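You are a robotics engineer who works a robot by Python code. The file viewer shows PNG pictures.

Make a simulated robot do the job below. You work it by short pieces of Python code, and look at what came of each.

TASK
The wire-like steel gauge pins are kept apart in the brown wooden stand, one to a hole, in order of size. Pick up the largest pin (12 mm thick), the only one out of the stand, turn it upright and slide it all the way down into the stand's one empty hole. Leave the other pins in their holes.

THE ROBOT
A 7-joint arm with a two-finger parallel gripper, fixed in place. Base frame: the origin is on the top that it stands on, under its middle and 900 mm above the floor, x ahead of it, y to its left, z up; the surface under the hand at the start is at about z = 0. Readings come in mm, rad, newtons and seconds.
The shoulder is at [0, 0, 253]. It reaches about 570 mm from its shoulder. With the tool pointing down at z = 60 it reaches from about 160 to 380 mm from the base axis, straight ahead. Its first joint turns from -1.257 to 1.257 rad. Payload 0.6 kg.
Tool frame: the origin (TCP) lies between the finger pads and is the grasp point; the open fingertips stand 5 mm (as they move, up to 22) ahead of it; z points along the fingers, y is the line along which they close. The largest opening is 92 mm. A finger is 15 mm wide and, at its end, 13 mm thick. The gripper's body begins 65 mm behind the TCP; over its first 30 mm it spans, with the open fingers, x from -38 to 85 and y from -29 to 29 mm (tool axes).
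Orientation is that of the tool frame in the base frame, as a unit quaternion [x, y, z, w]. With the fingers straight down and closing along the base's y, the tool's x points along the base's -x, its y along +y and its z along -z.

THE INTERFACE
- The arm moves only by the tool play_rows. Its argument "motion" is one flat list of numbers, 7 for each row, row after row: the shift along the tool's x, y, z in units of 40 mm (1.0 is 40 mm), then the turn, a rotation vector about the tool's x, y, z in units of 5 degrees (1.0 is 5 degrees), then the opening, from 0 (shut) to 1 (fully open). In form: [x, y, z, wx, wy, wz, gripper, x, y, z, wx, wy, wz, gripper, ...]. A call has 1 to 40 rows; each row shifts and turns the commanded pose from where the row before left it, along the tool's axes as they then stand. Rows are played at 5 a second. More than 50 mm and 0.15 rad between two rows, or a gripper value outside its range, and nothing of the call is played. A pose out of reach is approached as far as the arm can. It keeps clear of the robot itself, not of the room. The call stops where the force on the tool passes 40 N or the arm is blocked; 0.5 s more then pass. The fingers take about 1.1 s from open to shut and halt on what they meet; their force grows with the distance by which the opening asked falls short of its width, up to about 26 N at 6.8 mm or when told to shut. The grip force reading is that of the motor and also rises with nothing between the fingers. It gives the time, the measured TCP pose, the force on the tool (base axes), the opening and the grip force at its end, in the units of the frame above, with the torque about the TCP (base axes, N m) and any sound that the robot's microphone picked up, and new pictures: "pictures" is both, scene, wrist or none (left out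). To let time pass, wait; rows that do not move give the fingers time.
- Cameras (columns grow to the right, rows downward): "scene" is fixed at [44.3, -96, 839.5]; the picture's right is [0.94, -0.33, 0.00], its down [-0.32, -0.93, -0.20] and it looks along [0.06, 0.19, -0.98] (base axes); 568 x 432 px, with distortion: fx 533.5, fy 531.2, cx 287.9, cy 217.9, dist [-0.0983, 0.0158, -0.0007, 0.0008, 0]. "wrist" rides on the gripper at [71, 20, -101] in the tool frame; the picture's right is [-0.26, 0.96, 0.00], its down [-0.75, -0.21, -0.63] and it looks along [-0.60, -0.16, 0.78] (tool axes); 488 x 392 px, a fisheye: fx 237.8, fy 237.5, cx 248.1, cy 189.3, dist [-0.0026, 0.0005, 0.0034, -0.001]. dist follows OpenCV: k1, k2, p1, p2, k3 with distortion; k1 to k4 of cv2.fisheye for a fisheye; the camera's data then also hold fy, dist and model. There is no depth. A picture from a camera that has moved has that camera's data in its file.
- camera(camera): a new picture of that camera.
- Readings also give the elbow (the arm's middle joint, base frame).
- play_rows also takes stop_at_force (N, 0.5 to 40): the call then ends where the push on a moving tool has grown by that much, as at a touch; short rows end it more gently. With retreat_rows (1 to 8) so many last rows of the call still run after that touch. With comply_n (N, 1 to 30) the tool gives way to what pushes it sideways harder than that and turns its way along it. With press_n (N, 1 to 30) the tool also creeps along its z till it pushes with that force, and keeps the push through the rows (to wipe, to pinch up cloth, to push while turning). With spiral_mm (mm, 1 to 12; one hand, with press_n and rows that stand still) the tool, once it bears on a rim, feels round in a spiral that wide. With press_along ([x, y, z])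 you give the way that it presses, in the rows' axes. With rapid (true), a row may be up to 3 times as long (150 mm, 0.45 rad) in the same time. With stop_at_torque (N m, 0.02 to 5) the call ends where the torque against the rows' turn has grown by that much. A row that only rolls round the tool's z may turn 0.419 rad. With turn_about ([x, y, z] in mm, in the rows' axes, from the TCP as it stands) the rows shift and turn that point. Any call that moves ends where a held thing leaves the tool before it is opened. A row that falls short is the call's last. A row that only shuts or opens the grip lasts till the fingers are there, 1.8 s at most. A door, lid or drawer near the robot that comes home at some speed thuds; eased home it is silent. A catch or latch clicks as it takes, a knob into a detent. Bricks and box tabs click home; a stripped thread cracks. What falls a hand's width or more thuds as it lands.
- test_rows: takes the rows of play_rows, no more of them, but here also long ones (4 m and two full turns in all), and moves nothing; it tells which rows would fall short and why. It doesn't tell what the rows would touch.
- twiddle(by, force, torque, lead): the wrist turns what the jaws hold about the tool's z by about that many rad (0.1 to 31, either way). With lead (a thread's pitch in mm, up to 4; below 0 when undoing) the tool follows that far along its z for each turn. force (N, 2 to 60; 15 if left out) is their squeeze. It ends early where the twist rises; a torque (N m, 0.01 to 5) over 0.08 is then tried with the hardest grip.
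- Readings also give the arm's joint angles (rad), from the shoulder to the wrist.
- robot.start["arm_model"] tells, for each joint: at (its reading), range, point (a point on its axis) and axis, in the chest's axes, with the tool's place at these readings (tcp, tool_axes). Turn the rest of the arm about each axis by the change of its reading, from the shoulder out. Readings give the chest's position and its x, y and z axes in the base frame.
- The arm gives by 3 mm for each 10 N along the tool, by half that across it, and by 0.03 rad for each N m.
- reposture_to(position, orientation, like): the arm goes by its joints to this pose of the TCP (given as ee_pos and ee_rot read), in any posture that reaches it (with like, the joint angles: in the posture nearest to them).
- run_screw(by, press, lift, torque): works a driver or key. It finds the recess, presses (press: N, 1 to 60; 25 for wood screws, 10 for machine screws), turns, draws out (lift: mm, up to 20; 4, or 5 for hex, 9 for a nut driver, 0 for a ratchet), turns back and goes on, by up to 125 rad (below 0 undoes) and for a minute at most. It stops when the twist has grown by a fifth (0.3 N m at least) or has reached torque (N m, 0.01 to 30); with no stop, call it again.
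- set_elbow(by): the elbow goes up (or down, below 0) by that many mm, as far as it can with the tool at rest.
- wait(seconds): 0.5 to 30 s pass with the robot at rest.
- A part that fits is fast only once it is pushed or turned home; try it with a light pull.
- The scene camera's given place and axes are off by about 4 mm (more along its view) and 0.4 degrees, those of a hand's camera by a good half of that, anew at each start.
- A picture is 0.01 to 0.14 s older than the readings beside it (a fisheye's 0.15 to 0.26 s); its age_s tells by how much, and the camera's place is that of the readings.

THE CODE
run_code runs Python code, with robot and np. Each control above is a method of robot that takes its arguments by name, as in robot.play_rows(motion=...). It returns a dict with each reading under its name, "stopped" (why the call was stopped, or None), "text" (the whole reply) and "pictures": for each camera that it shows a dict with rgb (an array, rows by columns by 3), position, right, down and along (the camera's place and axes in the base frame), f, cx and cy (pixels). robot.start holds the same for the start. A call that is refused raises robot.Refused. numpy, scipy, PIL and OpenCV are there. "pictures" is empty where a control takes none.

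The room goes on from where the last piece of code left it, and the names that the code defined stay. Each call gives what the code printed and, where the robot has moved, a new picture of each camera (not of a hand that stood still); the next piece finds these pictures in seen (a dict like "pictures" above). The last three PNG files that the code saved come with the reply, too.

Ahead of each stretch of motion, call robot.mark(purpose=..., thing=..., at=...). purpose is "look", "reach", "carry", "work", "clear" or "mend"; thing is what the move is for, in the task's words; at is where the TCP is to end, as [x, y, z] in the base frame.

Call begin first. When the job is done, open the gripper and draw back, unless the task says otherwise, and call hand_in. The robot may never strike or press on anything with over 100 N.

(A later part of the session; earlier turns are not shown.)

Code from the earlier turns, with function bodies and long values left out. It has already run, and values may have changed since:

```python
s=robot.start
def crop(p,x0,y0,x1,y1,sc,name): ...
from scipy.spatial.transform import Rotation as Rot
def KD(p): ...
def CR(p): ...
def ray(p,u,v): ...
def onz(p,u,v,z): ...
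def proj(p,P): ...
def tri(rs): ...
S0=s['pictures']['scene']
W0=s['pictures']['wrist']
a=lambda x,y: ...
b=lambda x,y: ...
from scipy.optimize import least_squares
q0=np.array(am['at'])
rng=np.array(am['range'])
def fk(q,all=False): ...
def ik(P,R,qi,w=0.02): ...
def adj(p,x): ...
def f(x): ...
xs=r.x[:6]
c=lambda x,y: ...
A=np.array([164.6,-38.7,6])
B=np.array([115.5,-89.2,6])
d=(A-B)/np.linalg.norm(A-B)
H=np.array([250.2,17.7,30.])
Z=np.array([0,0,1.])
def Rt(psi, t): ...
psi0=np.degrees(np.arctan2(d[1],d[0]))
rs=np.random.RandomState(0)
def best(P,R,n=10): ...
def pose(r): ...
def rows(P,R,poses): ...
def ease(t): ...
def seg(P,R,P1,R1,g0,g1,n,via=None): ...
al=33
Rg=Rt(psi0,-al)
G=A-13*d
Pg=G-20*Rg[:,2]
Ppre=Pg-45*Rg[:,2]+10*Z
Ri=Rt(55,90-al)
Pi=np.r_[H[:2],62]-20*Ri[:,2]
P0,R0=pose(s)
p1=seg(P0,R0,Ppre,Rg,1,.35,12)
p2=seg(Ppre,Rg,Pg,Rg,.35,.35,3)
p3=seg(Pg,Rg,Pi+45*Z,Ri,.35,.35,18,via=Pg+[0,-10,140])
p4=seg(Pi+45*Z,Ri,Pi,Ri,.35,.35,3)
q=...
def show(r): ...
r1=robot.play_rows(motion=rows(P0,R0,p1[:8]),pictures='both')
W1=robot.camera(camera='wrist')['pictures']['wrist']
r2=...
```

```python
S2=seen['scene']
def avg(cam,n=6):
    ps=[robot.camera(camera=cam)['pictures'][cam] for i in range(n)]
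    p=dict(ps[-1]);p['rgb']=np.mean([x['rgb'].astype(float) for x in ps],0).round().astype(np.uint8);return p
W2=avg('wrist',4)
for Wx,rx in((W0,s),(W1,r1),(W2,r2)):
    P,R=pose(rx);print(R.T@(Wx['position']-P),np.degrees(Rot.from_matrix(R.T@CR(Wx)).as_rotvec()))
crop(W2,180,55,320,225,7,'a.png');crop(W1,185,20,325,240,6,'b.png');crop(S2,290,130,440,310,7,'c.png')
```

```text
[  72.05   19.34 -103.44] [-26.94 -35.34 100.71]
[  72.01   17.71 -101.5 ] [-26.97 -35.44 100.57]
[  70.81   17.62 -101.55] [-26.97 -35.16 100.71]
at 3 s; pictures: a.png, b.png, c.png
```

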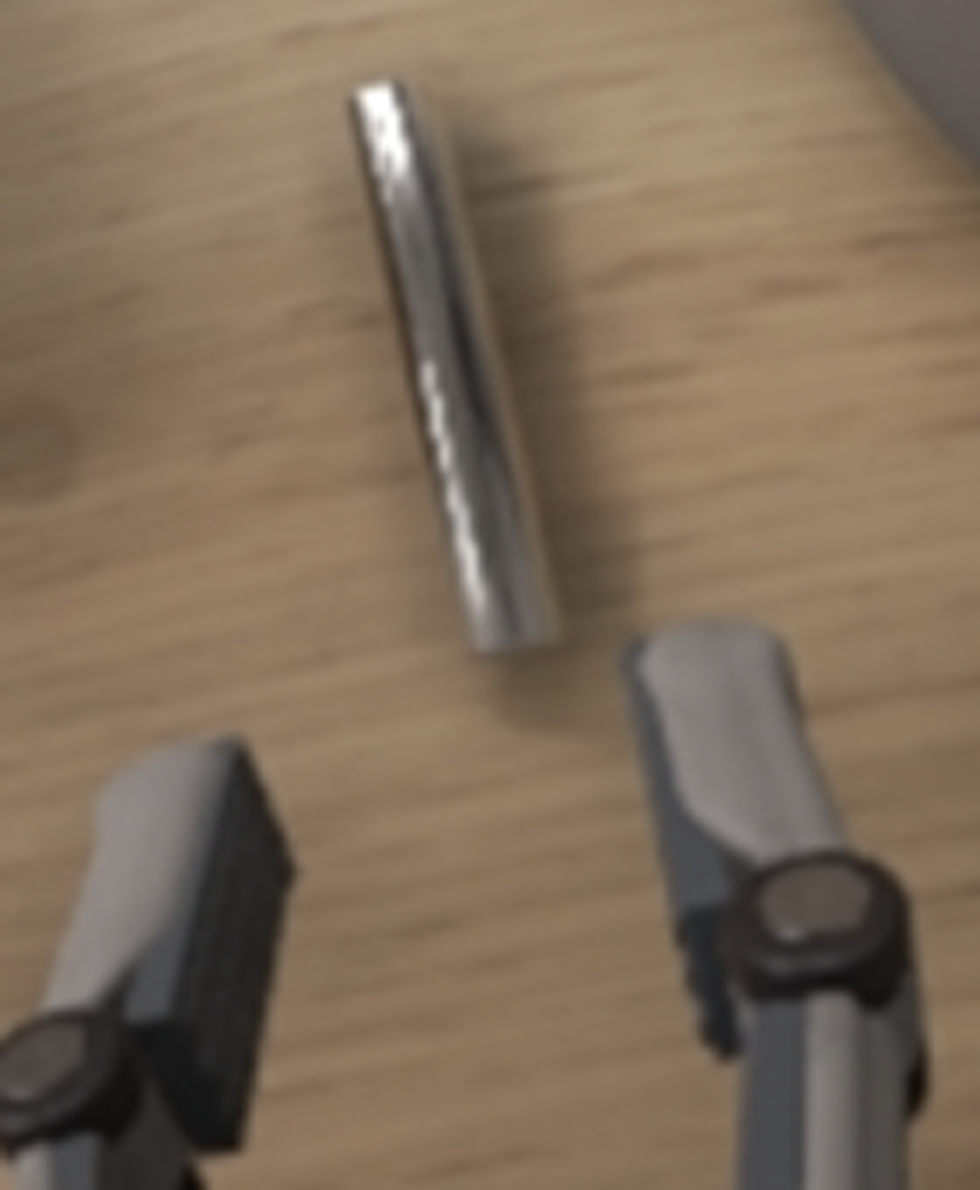

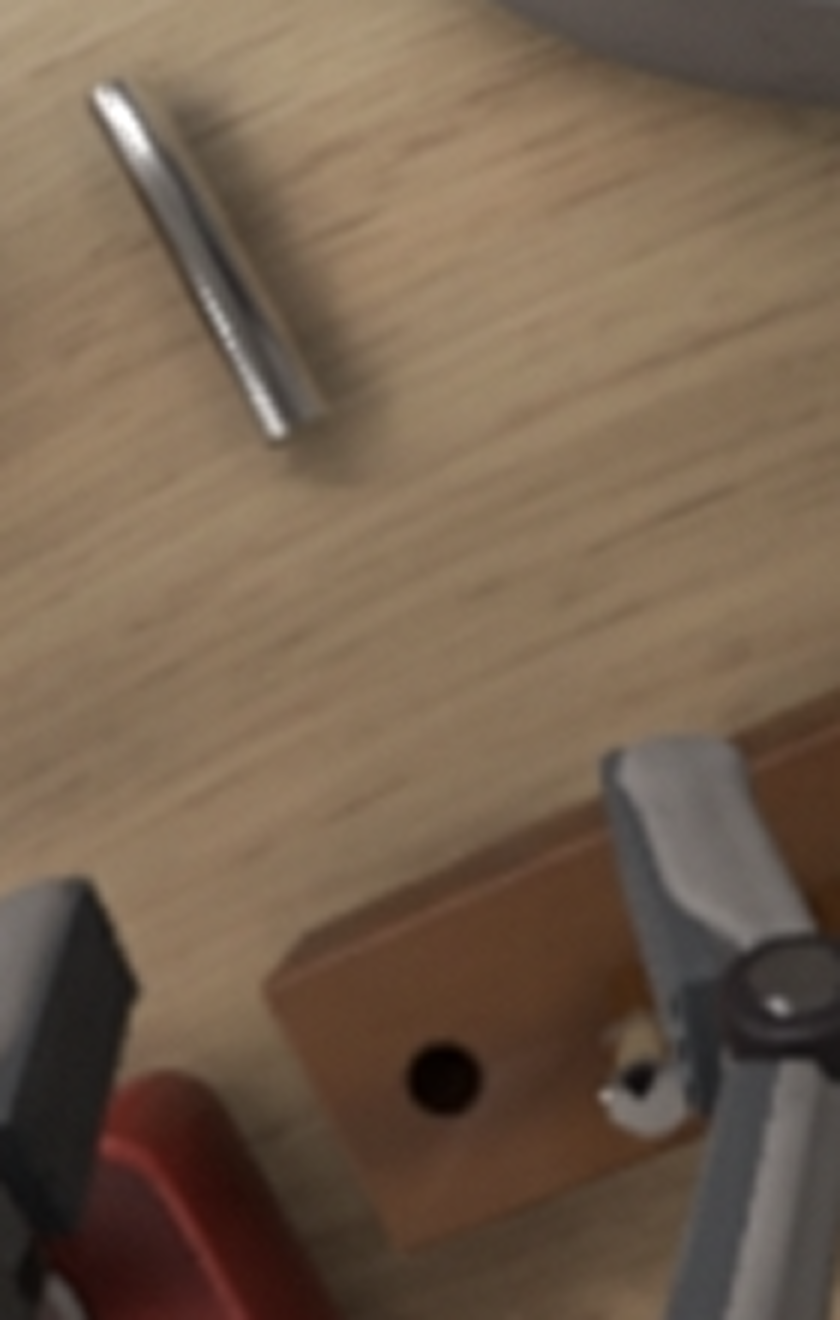

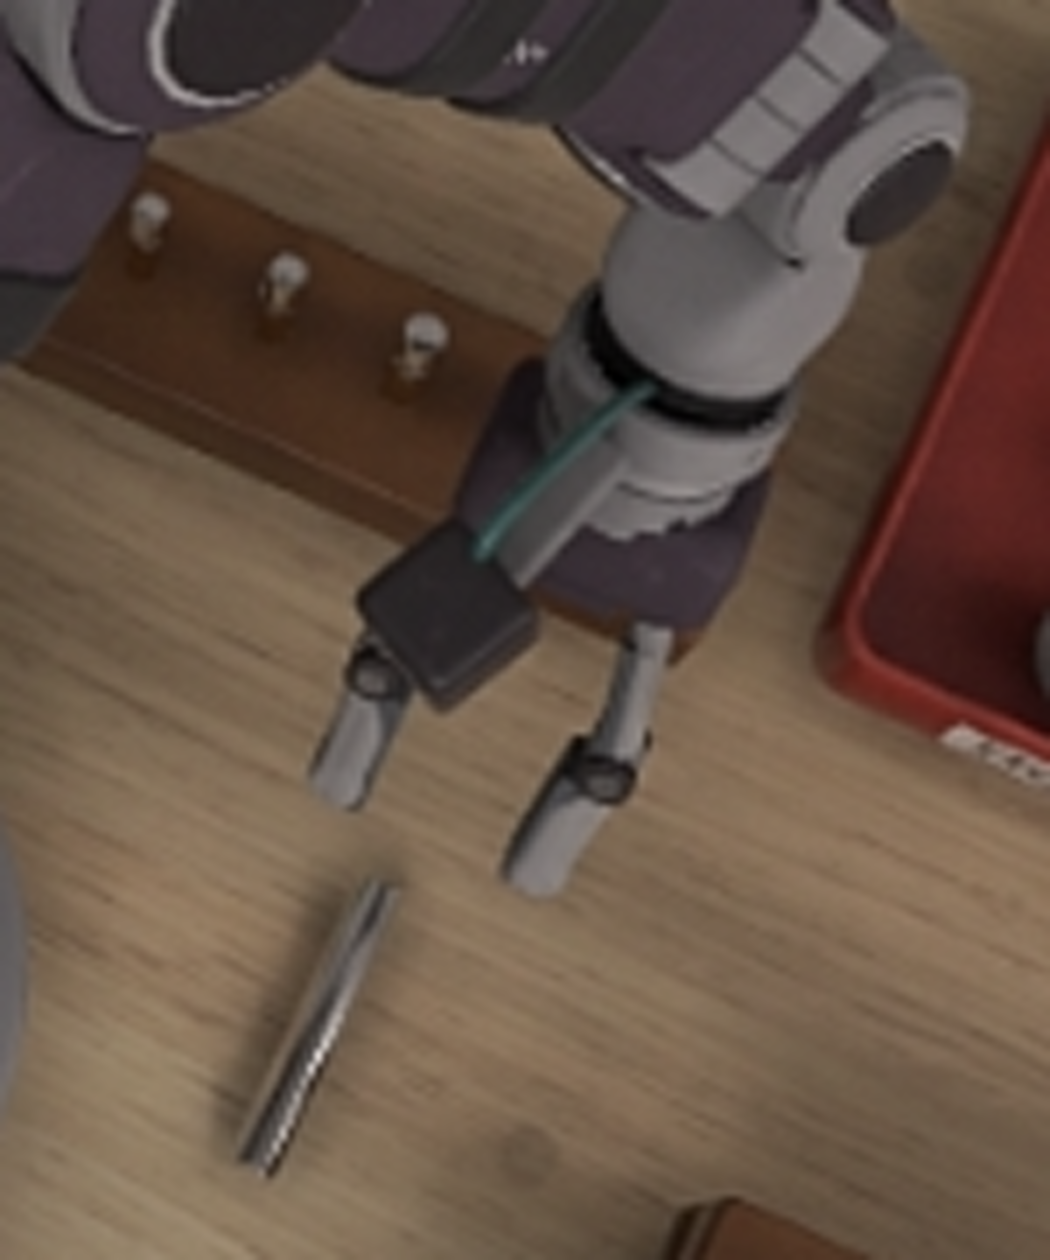

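```python
CH=np.array([0,0,253.])
for Wx,rx,cm in((W0,s,(P0,R0)),(W1,r1,p1[7]),(W2,r2,p1[-1])):
    P,R=pose(rx);Pf,Rf=fk(np.array(rx['joint angles']))
    print(P-cm[0],Pf-cm[0],np.degrees(Rot.from_matrix(Rf@R.T).as_rotvec()),Rf.T@(Wx['position']-Pf),cm[1].T@(Wx['position']-cm[0]))
def cc(x0,y0,sc): return lambda x,y:(x0+(x+.5)/sc-.5,y0+(y+.5)/sc-.5)
w2=cc(180,55,7);w1=cc(185,20,6);s2=cc(290,130,7)
obs={
'hole':{'S':a(664,366),0:b(702,447),1:w1(444,1078)},
'p1':{'S':a(562,258),0:b(721,333),1:w1(645,1098)},
'p2':{'S':a(426,194),0:b(811,168),2:c(871,746)},
'p3':{'S':s2(287,271),1:c(937,416),2:c(991,713)},
'p4':{'S':s2(150,210),1:c(1028,374),2:c(1095,675)},
'p5':{1:c(1106,337),2:c(1181,639)},
'A':{'S':a(384,743),0:b(376,178),1:w1(300,428),2:w2(519,645)},
'B':{'S':a(252,1027),0:b(134,104),1:w1(113,85),2:w2(386,88)},
'cn':{'S':a(697,498),0:b(569,480),1:w1(265,988),2:c(554,645)},
'cf':{'S':a(783,314),0:b(768,573),1:w1(402,1255)},
'knot':{'S':a(528,1015),0:b(180,345),1:c(436,215),2:c(461,297)},
'boxfoot':{0:b(159,478),1:c(374,267),2:c(378,336)},
}
cams={0:W0,1:W1,2:W2}
def adjc(p,x,e):
    q=dict(p);C=CR(p);R=Rot.from_rotvec(np.radians(e[3:6])).as_matrix()@C@Rot.from_rotvec(np.radians(x[3:6])).as_matrix()
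    q['position']=np.array(p['position'])+C@x[:3]+e[:3];q['right'],q['down'],q['along']=R.T;return q
names=list(obs)
def getc(x):
    o={'S':adj(S0,x[:6])}
    for i in cams:o[i]=adjc(cams[i],x[6:12],x[12+6*i:18+6*i])
    return o
n0=12+6*len(cams)
def f(x):
    C=getc(x);r=[];X=x[n0:].reshape(-1,3)
    for n,P in zip(names,X):
        for k,uv in obs[n].items(): r+=list((proj(C[k],P)[0]-uv)/.45)
    zt=X[names.index('knot'),2]
    r+=[zt/1.5,(X[names.index('A'),2]-6-zt)/.4,(X[names.index('B'),2]-6-zt)/.4,(X[names.index('boxfoot'),2]-zt)/1]
    return np.r_[r,x[:3]/4,x[3:6]/.4,x[6:9]/2,x[9:12]/.25,(x[12:n0].reshape(-1,6)/[.8,.8,.8,.12,.12,.12]).ravel()]
x0=np.r_[xs,np.zeros(n0-6)];C=getc(x0)
x0=np.r_[x0,np.ravel([tri([ray(C[k],*uv) for k,uv in obs[n].items()])[0] for n in names])]
r=least_squares(f,x0);print(r.cost,r.x[:n0].reshape(-1,6));xb=r.x;C=getc(xb)
X=dict(zip(names,xb[n0:].reshape(-1,3)))
for n in names:print(n,X[n])
print(np.linalg.norm(X['A']-X['B']),np.degrees(np.arctan2(*(X['A']-X['B'])[1::-1])))
# fingertips in the tool frame
P,R=pose(r2)
for n,uw,us in(('L',w2(238,738),s2(503,878)),('R',w2(626,650),s2(362,808))):
    p,e=tri([ray(C[2],*uw),ray(C['S'],*us)]);print(n,R.T@(p-P),e)
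for n,uw,xx in(('L+',w2(238,738),7.5),('L-',w2(297,870),-7.5),('R+',w2(626,650),7.5)):
    o,dd=ray(C[2],*uw);o=R.T@(o-P);dd=R.T@dd;print(n,o+dd*(xx-o[0])/dd[0],o)
```

```text
[0. 0. 0.] [-0.61  0.54  0.6 ] [ 0.02  0.14 -0.01] [  71.71   18.84 -102.66] [  72.05   19.34 -103.44]
[-1.98  0.81  1.99] [-1.71  0.76  1.94] [ 0.03 -0.11  0.13] [  71.97   17.88 -101.65] [  73.75   19.69 -103.01]
[-1.92  0.84  2.09] [-1.71  0.61  2.06] [-0.03  0.15 -0.13] [  71.05   18.1  -101.38] [  72.65   19.77 -102.8 ]
14.428380734550554 [[ 0.3  -5.1   2.52 -0.48 -0.01 -0.17]
 [ 1.25 -1.4   1.77 -0.07  0.09  0.07]
 [-0.09  0.04 -0.06  0.01  0.   -0.02]
 [-0.04  0.4  -0.83  0.03 -0.01  0.16]
 [ 0.12 -0.24  0.5  -0.02 -0.02 -0.14]]
hole [248.52  18.84  33.82]
p1 [226.09  41.38  77.35]
p2 [203.5   64.48  75.29]
p3 [181.2   87.69  73.95]
p4 [158.19 110.94  73.13]
p5 [135.14 134.42  72.83]
A [163.2  -37.62   7.07]
B [113.76 -88.     7.16]
cn [245.08 -10.89  32.52]
cf [279.07  22.15  32.92]
knot [ 173.96 -104.86    1.03]
boxfoot [ 202.42 -127.48    1.07]
70.59383848664665 45.53849116916725
L [  2.86 -21.33  25.51] [np.float64(0.5224510221034263), np.float64(0.5224510221034182)]
R [ 2.2  12.84 25.01] [np.float64(0.3485270569111324), np.float64(0.3485270569111783)]
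L+ [  7.5  -18.84  16.32] [ 70.81  18.58 -99.66]
L- [ -7.5  -18.97  17.75] [ 70.81  18.58 -99.66]
R+ [ 7.5  13.6  15.38] [ 70.81  18.58 -99.66]
at 3 s; pictures: none, as the robot has not moved
```

```python
w0=cc(100,120,4)
fo=[(92,w0(245,274),w0(294,346),w0(914,127)),(50.3,w1(85,877),w1(138,990),w1(604,757)),(31.9,w2(238,738),w2(297,870),w2(625,648))]
Rc=Rot.from_rotvec(np.radians([-26.96,-35.31,100.66])).as_matrix()
def toolcam(x):
    q=dict(W2);R=Rc@Rot.from_rotvec(np.radians(x[3:6])).as_matrix();q['position']=x[:3];q['right'],q['down'],q['along']=R.T;return q
def f2(x):
    q=toolcam(x);r=[]
    for i,(w,l1,l2,r1_) in enumerate(fo):
        z=x[6+i];h=x[9];w=w+x[10]
        r+=list((proj(q,[[h,-w/2,z],[-h,-w/2,z],[h,w/2,z]])-[l1,l2,r1_]).ravel()/.5)
    return np.r_[r,(x[:3]-[71,20,-101])/2.5,x[3:6]/.25,(x[9]-7.5)/.5,x[10]/.5,(x[6]-5)/1]
r=least_squares(f2,np.r_[71,20,-101,0,0,0,5,17,20,7.5,0]);print(r.x,r.cost,r.fun)
xt=r.x
P,R=pose(r2);TC=toolcam(xt)
def wcam(P,R,rgb=None):
    q=dict(TC);q['position']=P+R@TC['position'];q['right'],q['down'],q['along']=(R@CR(TC)).T
    if rgb is not None:q['rgb']=rgb
    return q
for i,rx in enumerate((s,r1,r2)):
    q=wcam(*pose(rx));print([onz(q,*obs[n][i],z) for n,z in(('A',6),('B',6),('hole',32)) if i in obs[n]])
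```

```text
[ 71.77  21.95 -96.72  -0.01   0.06  -0.21   4.32  18.63  21.13   7.23
   0.57] 6.80818501607392 [ 1.71 -0.04 -0.9   0.42  0.71 -0.69  0.11 -0.   -0.27  0.11 -0.62  0.01
  0.69 -0.28 -0.43  0.5  -0.91 -0.04  0.31  0.78  1.71 -0.02  0.22 -0.83
 -0.53  1.15 -0.68]
[array([163.3 , -36.05,   6.  ]), array([115.  , -86.81,   6.  ]), array([248.29,  20.18,  32.  ])]
[array([160.1 , -36.43,   6.  ]), array([110.07, -86.98,   6.  ]), array([245.36,  19.79,  32.  ])]
[array([159.43, -37.4 ,   6.  ]), array([110.81, -87.99,   6.  ])]
at 3 s; pictures: none, as the robot has not moved
```

```python
psi0=45.8;d=np.array([np.cos(np.radians(psi0)),np.sin(np.radians(psi0)),0]);Rg=Rt(psi0,-al)
G=np.array([160.5,-36.3,6])-19*d;Pg=G-20.5*Rg[:,2];print(Pg)
P,R=pose(r2)
robot.mark(purpose='reach',thing='largest pin',at=[float(x) for x in Pg])
r3=robot.play_rows(motion=rows(P,R,seg(P,R,Pg+3*Z,Rg,.35,.26,6)),stop_at_force=5,pictures='both');show(r3)
W3=avg('wrist',4);crop(W3,170,30,330,230,6,'a.png');crop(r3['pictures']['scene'],290,160,440,320,7,'b.png')
```

```text
[155.04 -41.92  23.19]
time_s: 6.5
ee_pos: [154.8, -42.4, 24.8]
ee_rot: [-0.373, 0.882, -0.109, -0.266]
force: [-0.2, -0.4, 0.4]
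moment: [0.02, -0.01, 0.01]
width: 22.9
grip_force: 0.0
joint angles: [-0.532, 0.948, -0.469, 2.023, -0.058, 0.716, -0.623]
elbow: [148.1, 79.9, 349.6]
joints allow a turn about the tool's z of: [3.84, -2.618]
chest position: [-0.2, -0.2, 253.5]
chest axes: [[1.0, 0.0, 0.0], [0.0, 1.0, 0.0], [0.0, 0.0, 1.0]]
at 7 s; pictures: scene, wrist, a.png, b.png
```

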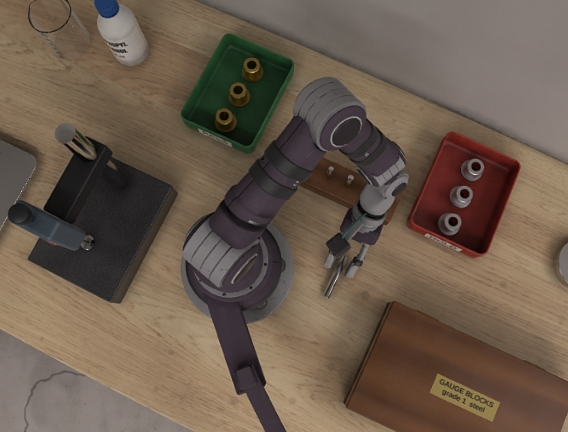

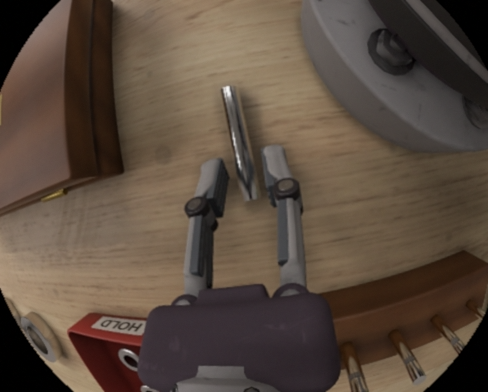

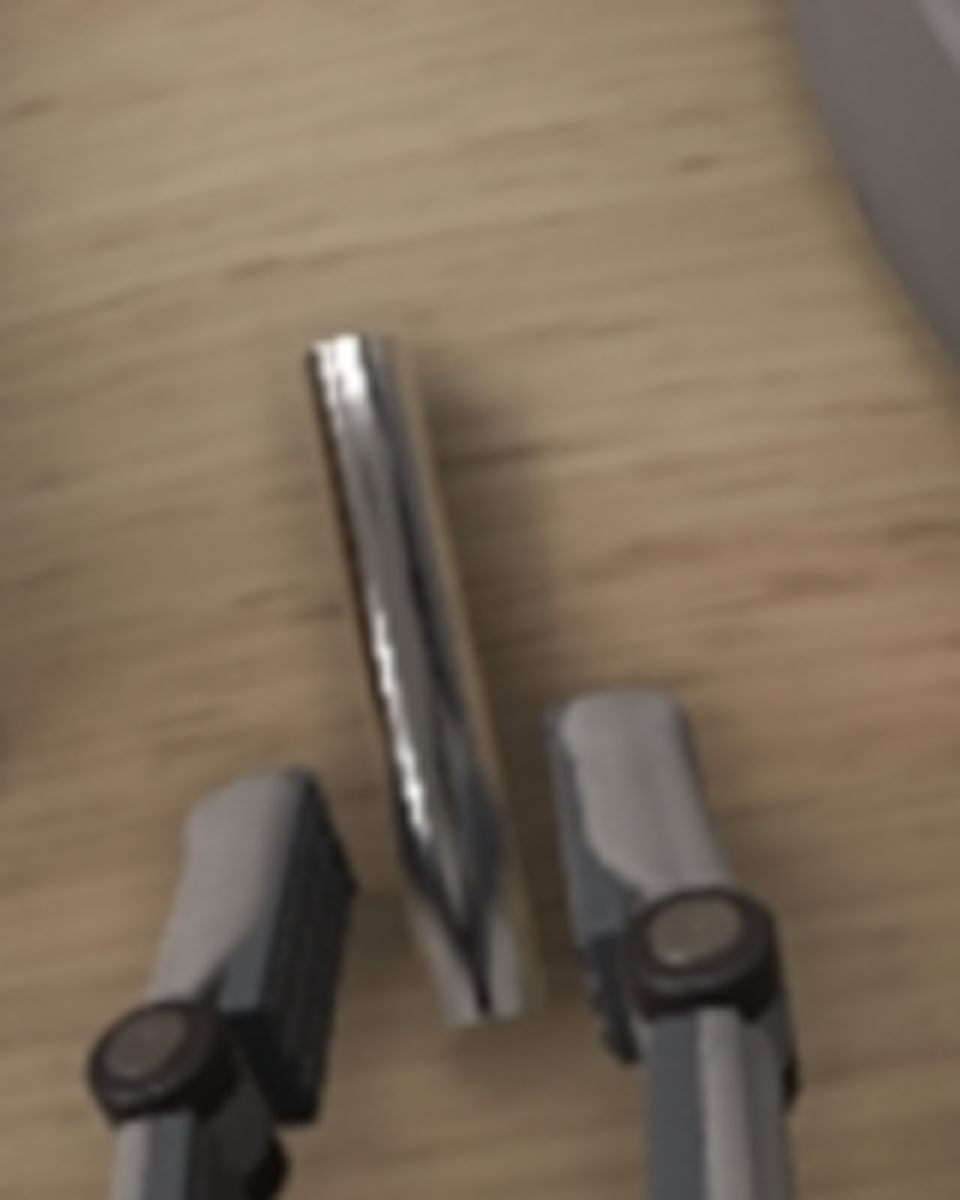

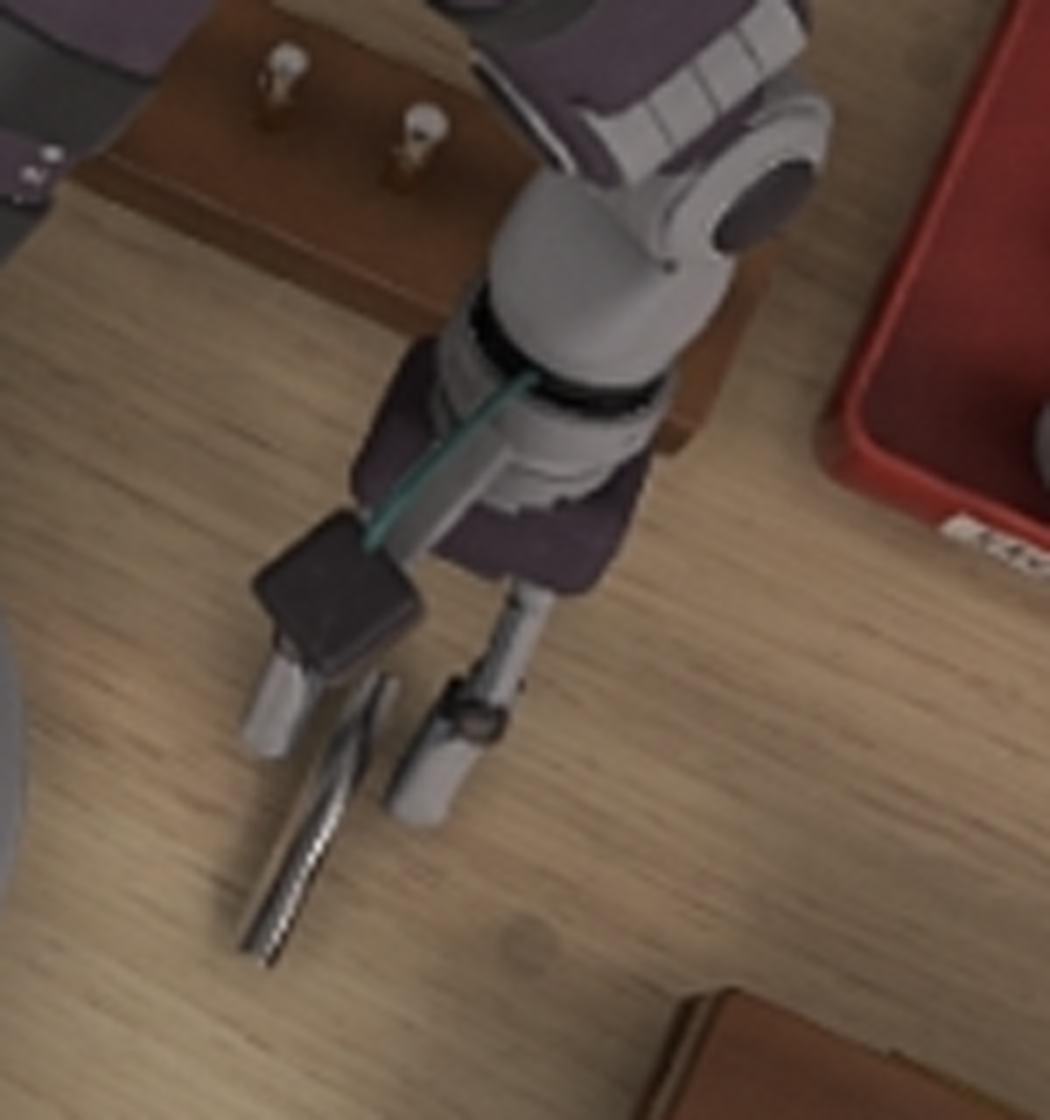

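```python
w3=cc(170,30,6);P,R=pose(r3);q=wcam(P,R)
for z in(2,4,6,8):
    a_,b_=onz(q,*w3(492,1014),z),onz(q,*w3(357,343),z);print(z,a_,b_,np.linalg.norm(a_-b_),R.T@(a_-P),R.T@(b_-P))
print(P+R@[-7.3,0,21.7],fk(np.array(r3['joint angles']))[0],R.T@(W3['position']-P))
print(proj(TC,[[7.3,-11.7,21.7],[-7.3,-11.7,21.7],[7.3,11.7,21.7]]),w3(310,770),w3(356,885),w3(546,708))
```

```text
2 [162.31 -35.75   2.  ] [111.01 -86.41   2.  ] 72.10026432197192 [-20.9   -0.88  13.52] [39.26  0.51 53.23]
4 [161.93 -35.7    4.  ] [111.34 -85.66   4.  ] 71.09318611184027 [-19.61  -0.56  11.98] [39.72  0.81 51.13]
6 [161.54 -35.66   6.  ] [111.68 -84.9    6.  ] 70.08610790170863 [-18.31  -0.24  10.44] [40.17  1.11 49.04]
8 [161.16 -35.61   8.  ] [112.01 -84.15   8.  ] 69.07902969157699 [-17.02   0.08   8.9 ] [40.63  1.41 46.94]
[150.61 -46.5    2.67] [154.79 -42.07  25.27] [  71.68   19.77 -101.12]
[[221.28 157.48]
 [228.86 177.1 ]
 [260.49 148.29]] (221.25, 157.91666666666666) (228.91666666666666, 177.08333333333334) (260.5833333333333, 147.58333333333331)
at 7 s; pictures: none, as the robot has not moved
```

```python
Pn=P-2.0*Z
r4=robot.play_rows(motion=rows(P,R,[(P-1*Z,R,.26),(Pn,R,.26)]),stop_at_force=3);show(r4)
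r5=robot.play_rows(motion=[0,0,0,0,0,0,0]*2,pictures='both');show(r5)
W5=avg('wrist',4);crop(W5,170,30,330,230,6,'a.png')
```

```text
time_s: 7.3
ee_pos: [155.2, -41.0, 24.0]
ee_rot: [-0.373, 0.882, -0.109, -0.266]
force: [0.5, 0.4, 0.6]
moment: [0.0, 0.03, 0.02]
width: 22.9
grip_force: 0.0
joint angles: [-0.531, 0.956, -0.466, 2.016, -0.058, 0.714, -0.618]
elbow: [147.2, 74.9, 347.3]
joints allow a turn about the tool's z of: [3.84, -2.618]
chest position: [-0.2, -0.2, 253.5]
chest axes: [[1.0, 0.0, 0.0], [0.0, 1.0, 0.0], [0.0, 0.0, 1.0]]
time_s: 8.5
ee_pos: [155.2, -40.8, 23.9]
ee_rot: [-0.373, 0.882, -0.109, -0.266]
force: [-0.3, 0.0, -0.1]
mean force: [-0.04, -0.01, 0.0]
moment: [0.0, 0.01, 0.05]
width: 11.8
grip_force: 26.1
joint angles: [-0.531, 0.956, -0.464, 2.016, -0.058, 0.714, -0.616]
elbow: [147.2, 74.9, 347.3]
joints allow a turn about the tool's z of: [3.84, -2.618]
chest position: [-0.2, -0.2, 253.5]
chest axes: [[1.0, 0.0, 0.0], [0.0, 1.0, 0.0], [0.0, 0.0, 1.0]]
at 9 s; pictures: scene, wrist, a.png
```

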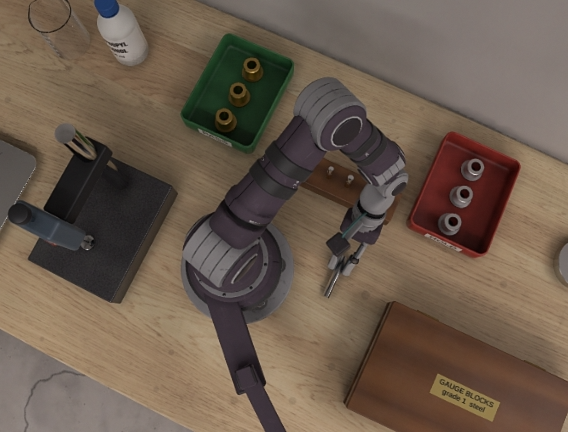

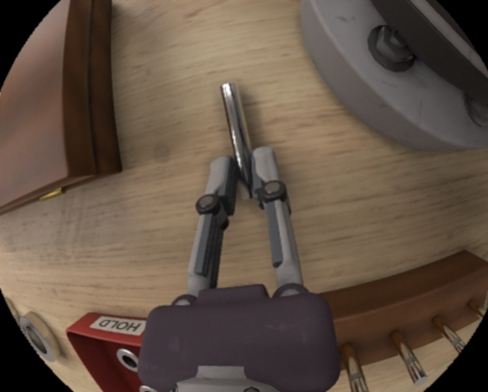

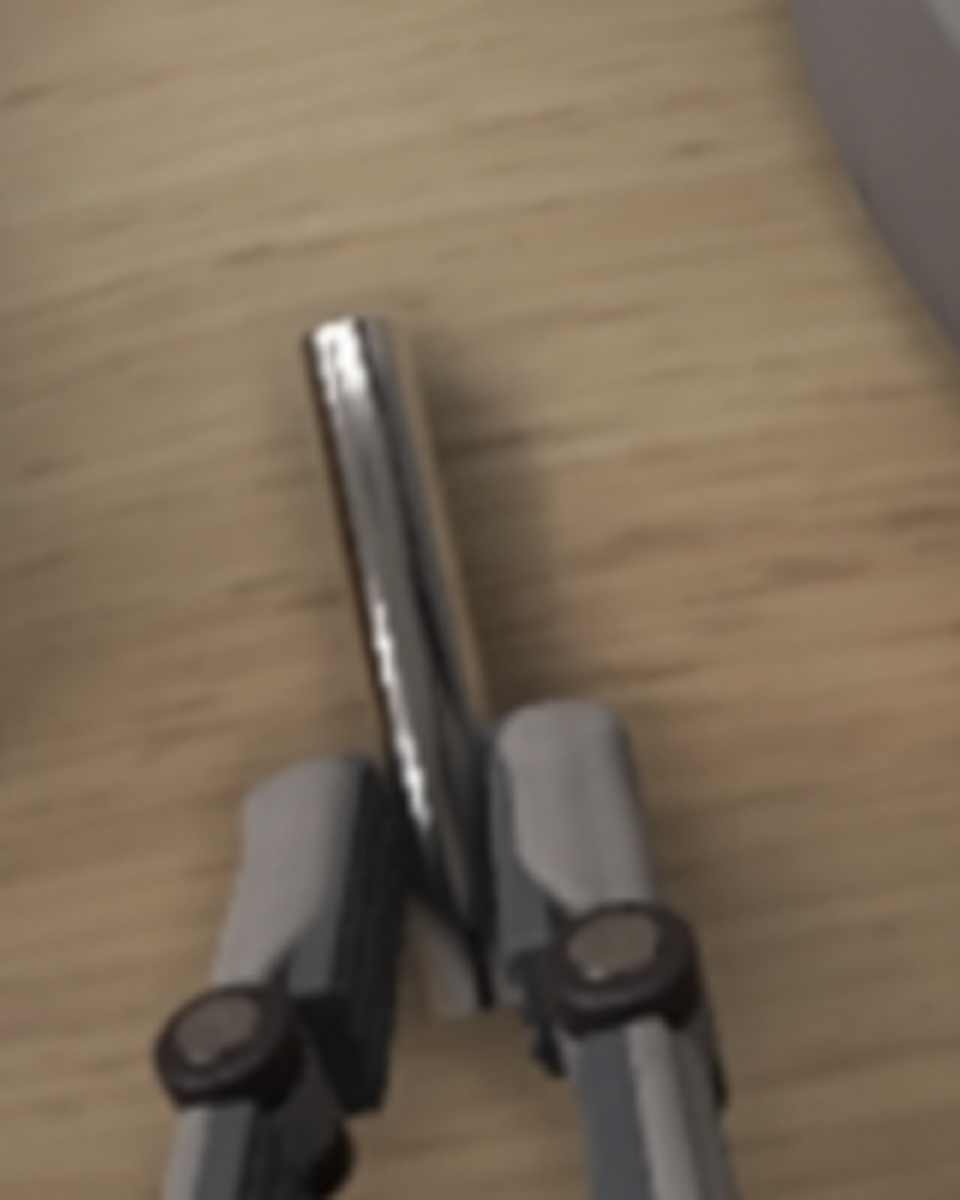

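```python
P,R=pose(r5);q=wcam(P,R)
At=R.T@(onz(q,*w3(490,1004),6)-P);Bt=R.T@(onz(q,*w3(355,328),6)-P);print(At,Bt,np.linalg.norm(At-Bt))
u=(Bt-At)/np.linalg.norm(Bt-At);al2=np.degrees(np.arctan2(u[2],u[0]));print(u,al2)
H=np.array([247.5,19.5,33.]);Ri=Rt(56,90-al2)
Pa=H+14*Z-Ri@Bt;print(Pa)
pc=seg(P,R,Pa,Ri,0,0,20,via=P+[10,0,130])
qq=np.array(r5['joint angles'])
for p,r_,g in pc:
    qq,e=ik(p,r_,qq,.5);t=p+r_@Bt;print(t,round((t-X['cn'])@d),p+r_@[85,20,-101],qq)
print(robot.test_rows(motion=rows(P,R,pc+seg(Pa,Ri,Pa-45*Z,Ri,0,0,4)))['text'])
```

```text
[-16.89  -0.08  10.3 ] [41.79  1.38 49.03] 70.3181139667502
[0.83 0.02 0.55] 33.423679177644736
[238.63   3.89 108.89]
[112.29 -83.54  10.55] -145 [127.65 -43.01 161.69] [-0.53  0.89 -0.48  2.07 -0.07  0.69 -0.65]
[114.19 -82.64  15.83] -143 [124.02 -48.6  169.02] [-0.53  0.81 -0.51  2.13 -0.08  0.66 -0.69]
[116.76 -81.26  21.54] -140 [120.07 -54.94 176.52] [-0.52  0.72 -0.54  2.19 -0.09  0.63 -0.74]
[120.1  -79.28  27.41] -136 [116.04 -61.79 183.61] [-0.5   0.63 -0.57  2.24 -0.1   0.61 -0.8 ]
[124.28 -76.62  33.15] -131 [112.16 -68.91 189.73] [-0.48  0.53 -0.61  2.29 -0.12  0.59 -0.86]
[129.37 -73.18  38.56] -125 [108.69 -76.03 194.4 ] [-0.46  0.44 -0.64  2.33 -0.15  0.57 -0.93]
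[135.38 -68.94  43.45] -118 [105.83 -82.9  197.25] [-0.42  0.36 -0.68  2.36 -0.19  0.57 -0.99]
[142.3  -63.88  47.68] -110 [103.8  -89.24 198.  ] [-0.37  0.29 -0.71  2.38 -0.24  0.56 -1.06]
[150.08 -58.03  51.16] -100 [102.76 -94.85 196.51] [-0.31  0.24 -0.74  2.4  -0.32  0.55 -1.12]
[158.64 -51.47  53.82] -89 [102.84 -99.52 192.75] [-0.24  0.22 -0.77  2.4  -0.42  0.54 -1.17]
[167.85 -44.3   55.67] -78 [ 104.11 -103.12  186.82] [-0.16  0.23 -0.79  2.4  -0.55  0.52 -1.22]
[177.54 -36.66  56.71] -66 [ 106.56 -105.54  178.93] [-0.07  0.27 -0.8   2.4  -0.68  0.5  -1.27]
[187.54 -28.71  56.99] -53 [ 110.13 -106.78  169.39] [ 0.03  0.33 -0.79  2.39 -0.82  0.47 -1.32]
[197.65 -20.62  56.6 ] -40 [ 114.69 -106.88  158.58] [ 0.12  0.4  -0.77  2.38 -0.96  0.43 -1.36]
[207.62 -12.61  55.63] -27 [ 120.05 -105.96  146.95] [ 0.21  0.49 -0.74  2.37 -1.07  0.4  -1.41]
[217.24  -4.86  54.2 ] -15 [ 125.96 -104.19  134.97] [ 0.29  0.57 -0.7   2.34 -1.17  0.36 -1.45]
[226.27   2.41  52.47] -4 [ 132.12 -101.8   123.16] [ 0.35  0.65 -0.66  2.31 -1.25  0.32 -1.49]
[234.48   9.02  50.58] 7 [138.2  -99.05 112.  ] [ 0.4   0.73 -0.61  2.28 -1.32  0.29 -1.52]
[241.63  14.78  48.7 ] 16 [143.85 -96.23 101.98] [ 0.44  0.8  -0.57  2.25 -1.37  0.26 -1.55]
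[247.5  19.5  47. ] 23 [148.73 -93.63  93.58] [ 0.47  0.86 -0.54  2.22 -1.4   0.24 -1.57]
every row is in reach
at 9 s; pictures: scene, wrist
```

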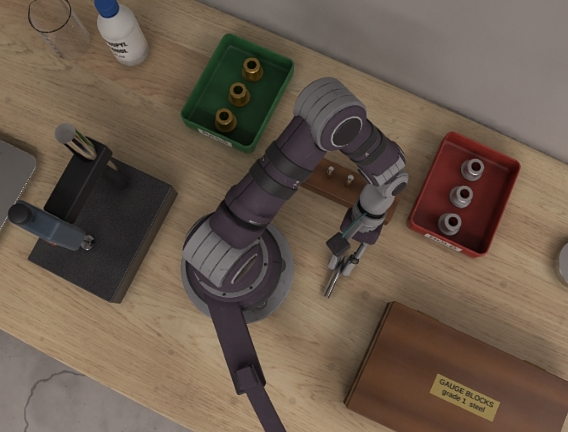

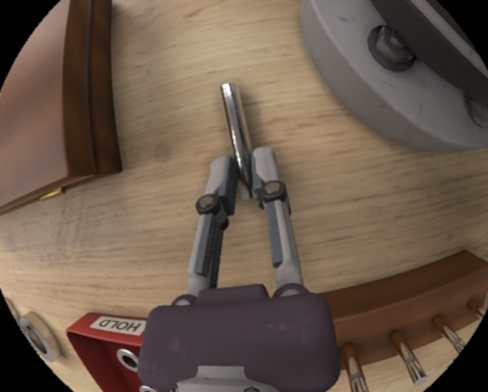

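```python
robot.mark(purpose='carry',thing='largest pin',at=[float(x) for x in Pa])
r6=robot.play_rows(motion=rows(P,R,pc),pictures='both');show(r6)
W6=avg('wrist',5);S6=avg('scene',5);crop(W6,170,30,330,230,6,'a.png');crop(S6,310,130,440,260,8,'b.png')
P,R=pose(r6);print(P+R@Bt,R@u)
```

```text
time_s: 13.1
ee_pos: [240.4, 1.2, 108.7]
ee_rot: [-0.413, 0.776, 0.222, 0.422]
force: [-1.0, 0.0, 0.0]
moment: [-0.03, -0.02, -0.01]
width: 11.8
grip_force: 26.3
joint angles: [0.55, 0.836, -0.442, 2.213, -1.332, 0.255, -1.576]
elbow: [127.2, -88.0, 366.8]
joints allow a turn about the tool's z of: [4.538, -1.396]
chest position: [-0.2, -0.2, 253.5]
chest axes: [[1.0, 0.0, 0.0], [0.0, 1.0, 0.0], [0.0, 0.0, 1.0]]
[249.72  17.    46.93] [-0.01  0.01 -1.  ]
at 13 s; pictures: scene, wrist, a.png, b.png
```

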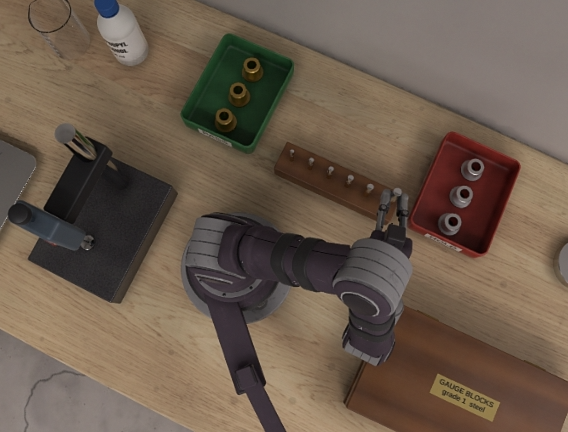

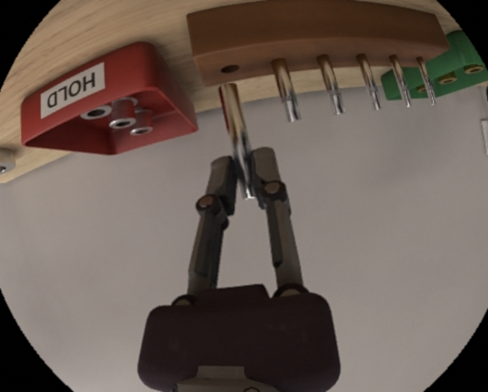

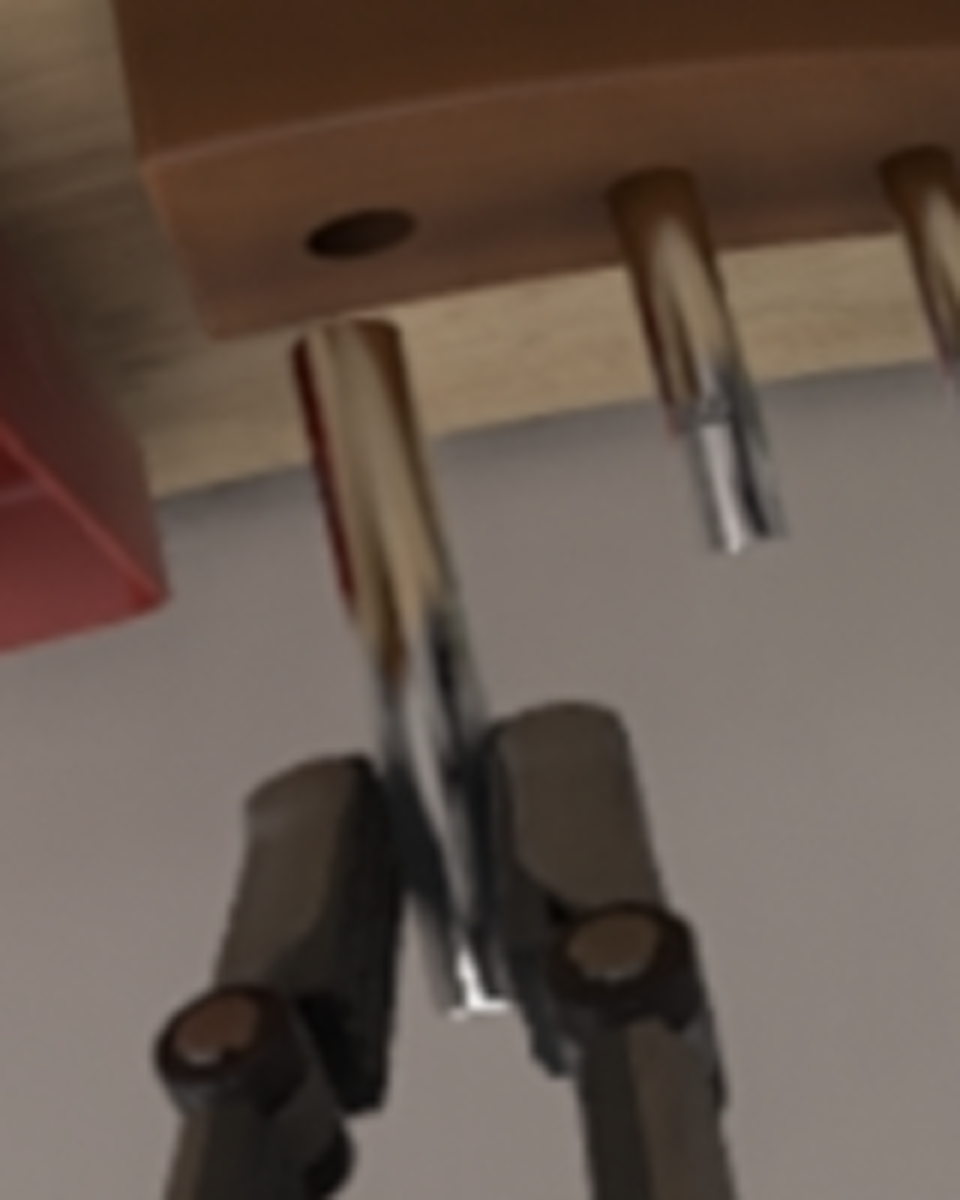

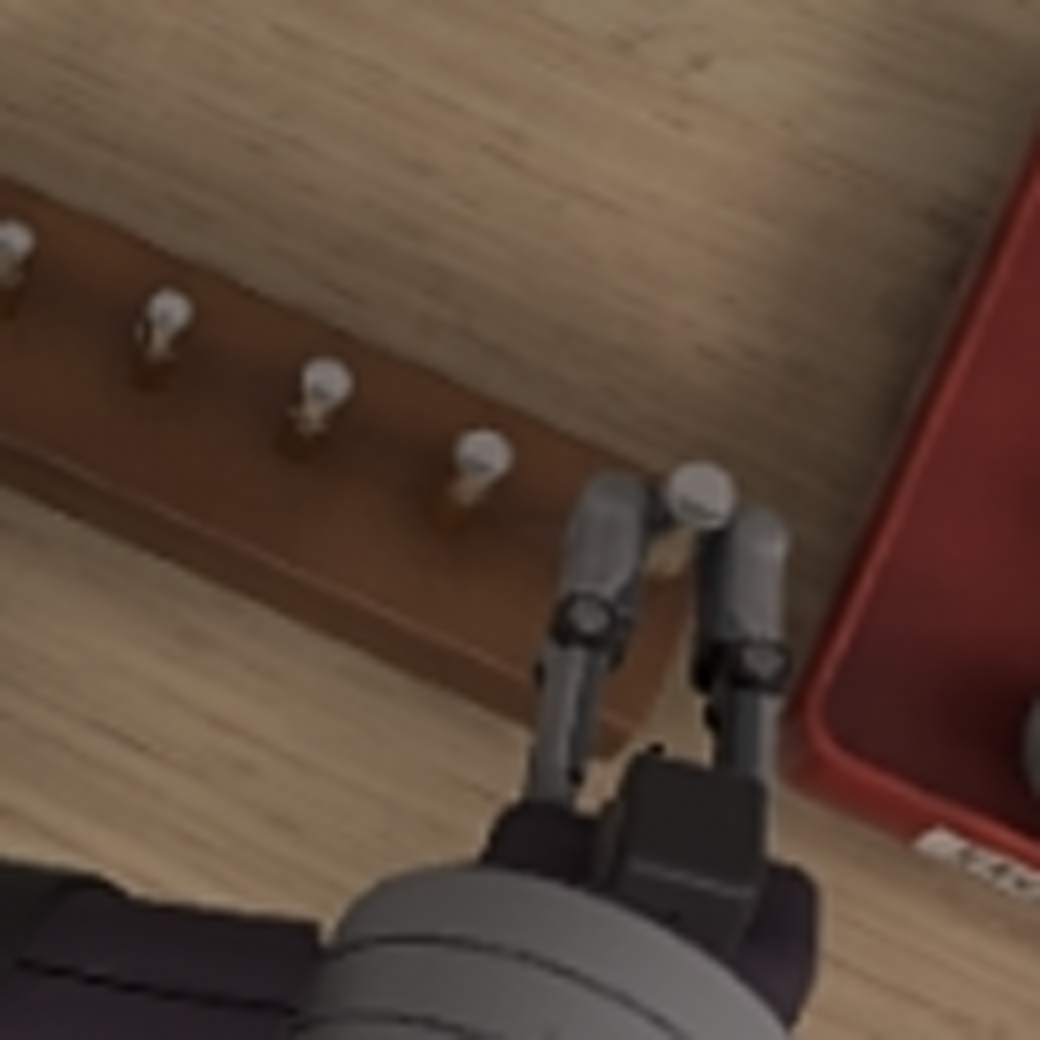

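```python
s6=cc(310,130,8)
crop(W6,180,0,300,130,9,'a.png');crop(W6,260,30,460,135,6,'b.png')
q6=wcam(P,R)
for z in(30,32,34):print('hole w',onz(q6,*w3(361,232),z),'scene',onz(C['S'],*a(664,366),z))
print('top scene',onz(C['S'],*s6(699,494),117),'kin',P+R@At)
print('tri top',tri([ray(C['S'],*s6(699,494)),ray(q6,*w3(490,1004))]))
print('tri hole',tri([ray(C['S'],*a(664,366)),ray(q6,*w3(361,232))]))
print('tri p1',tri([ray(C['S'],*s6(483,456)),ray(q6,*w3(748,545))]))
print('tri cn',tri([ray(C['S'],*a(697,498)),ray(q6,*w3(141,166))]))
print('tri cf',tri([ray(C['S'],*a(783,314)),ray(q6,*w3(213,342))]))
print(R.T@(W6['position']-P),fk(np.array(r6['joint angles']))[0])
```

```text
hole w [256.48  28.81  30.  ] scene [249.58  19.65  30.  ]
hole w [253.63  25.58  32.  ] scene [249.07  19.35  32.  ]
hole w [250.78  22.35  34.  ] scene [248.57  19.06  34.  ]
top scene [249.86  15.07 117.  ] kin [250.43  15.96 117.23]
tri top (array([249.76,  15.11, 117.12]), [np.float64(0.0866479408257914), np.float64(0.08664794082577297)])
tri hole (array([247.9 ,  18.84,  36.13]), [np.float64(0.1689286866012062), np.float64(0.1689286866011718)])
tri p1 (array([225.71,  41.46,  77.34]), [np.float64(0.049043976787831116), np.float64(0.04904397678782132)])
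tri cn (array([244.16, -11.57,  35.84]), [np.float64(0.04148662688874749), np.float64(0.04148662688872229)])
tri cf (array([277.25,  21.41,  36.02]), [np.float64(0.49065141232655385), np.float64(0.490651412326607)])
[  70.62   20.58 -101.73] [239.12   2.36 108.47]
at 13 s; pictures: a.png, b.png
```

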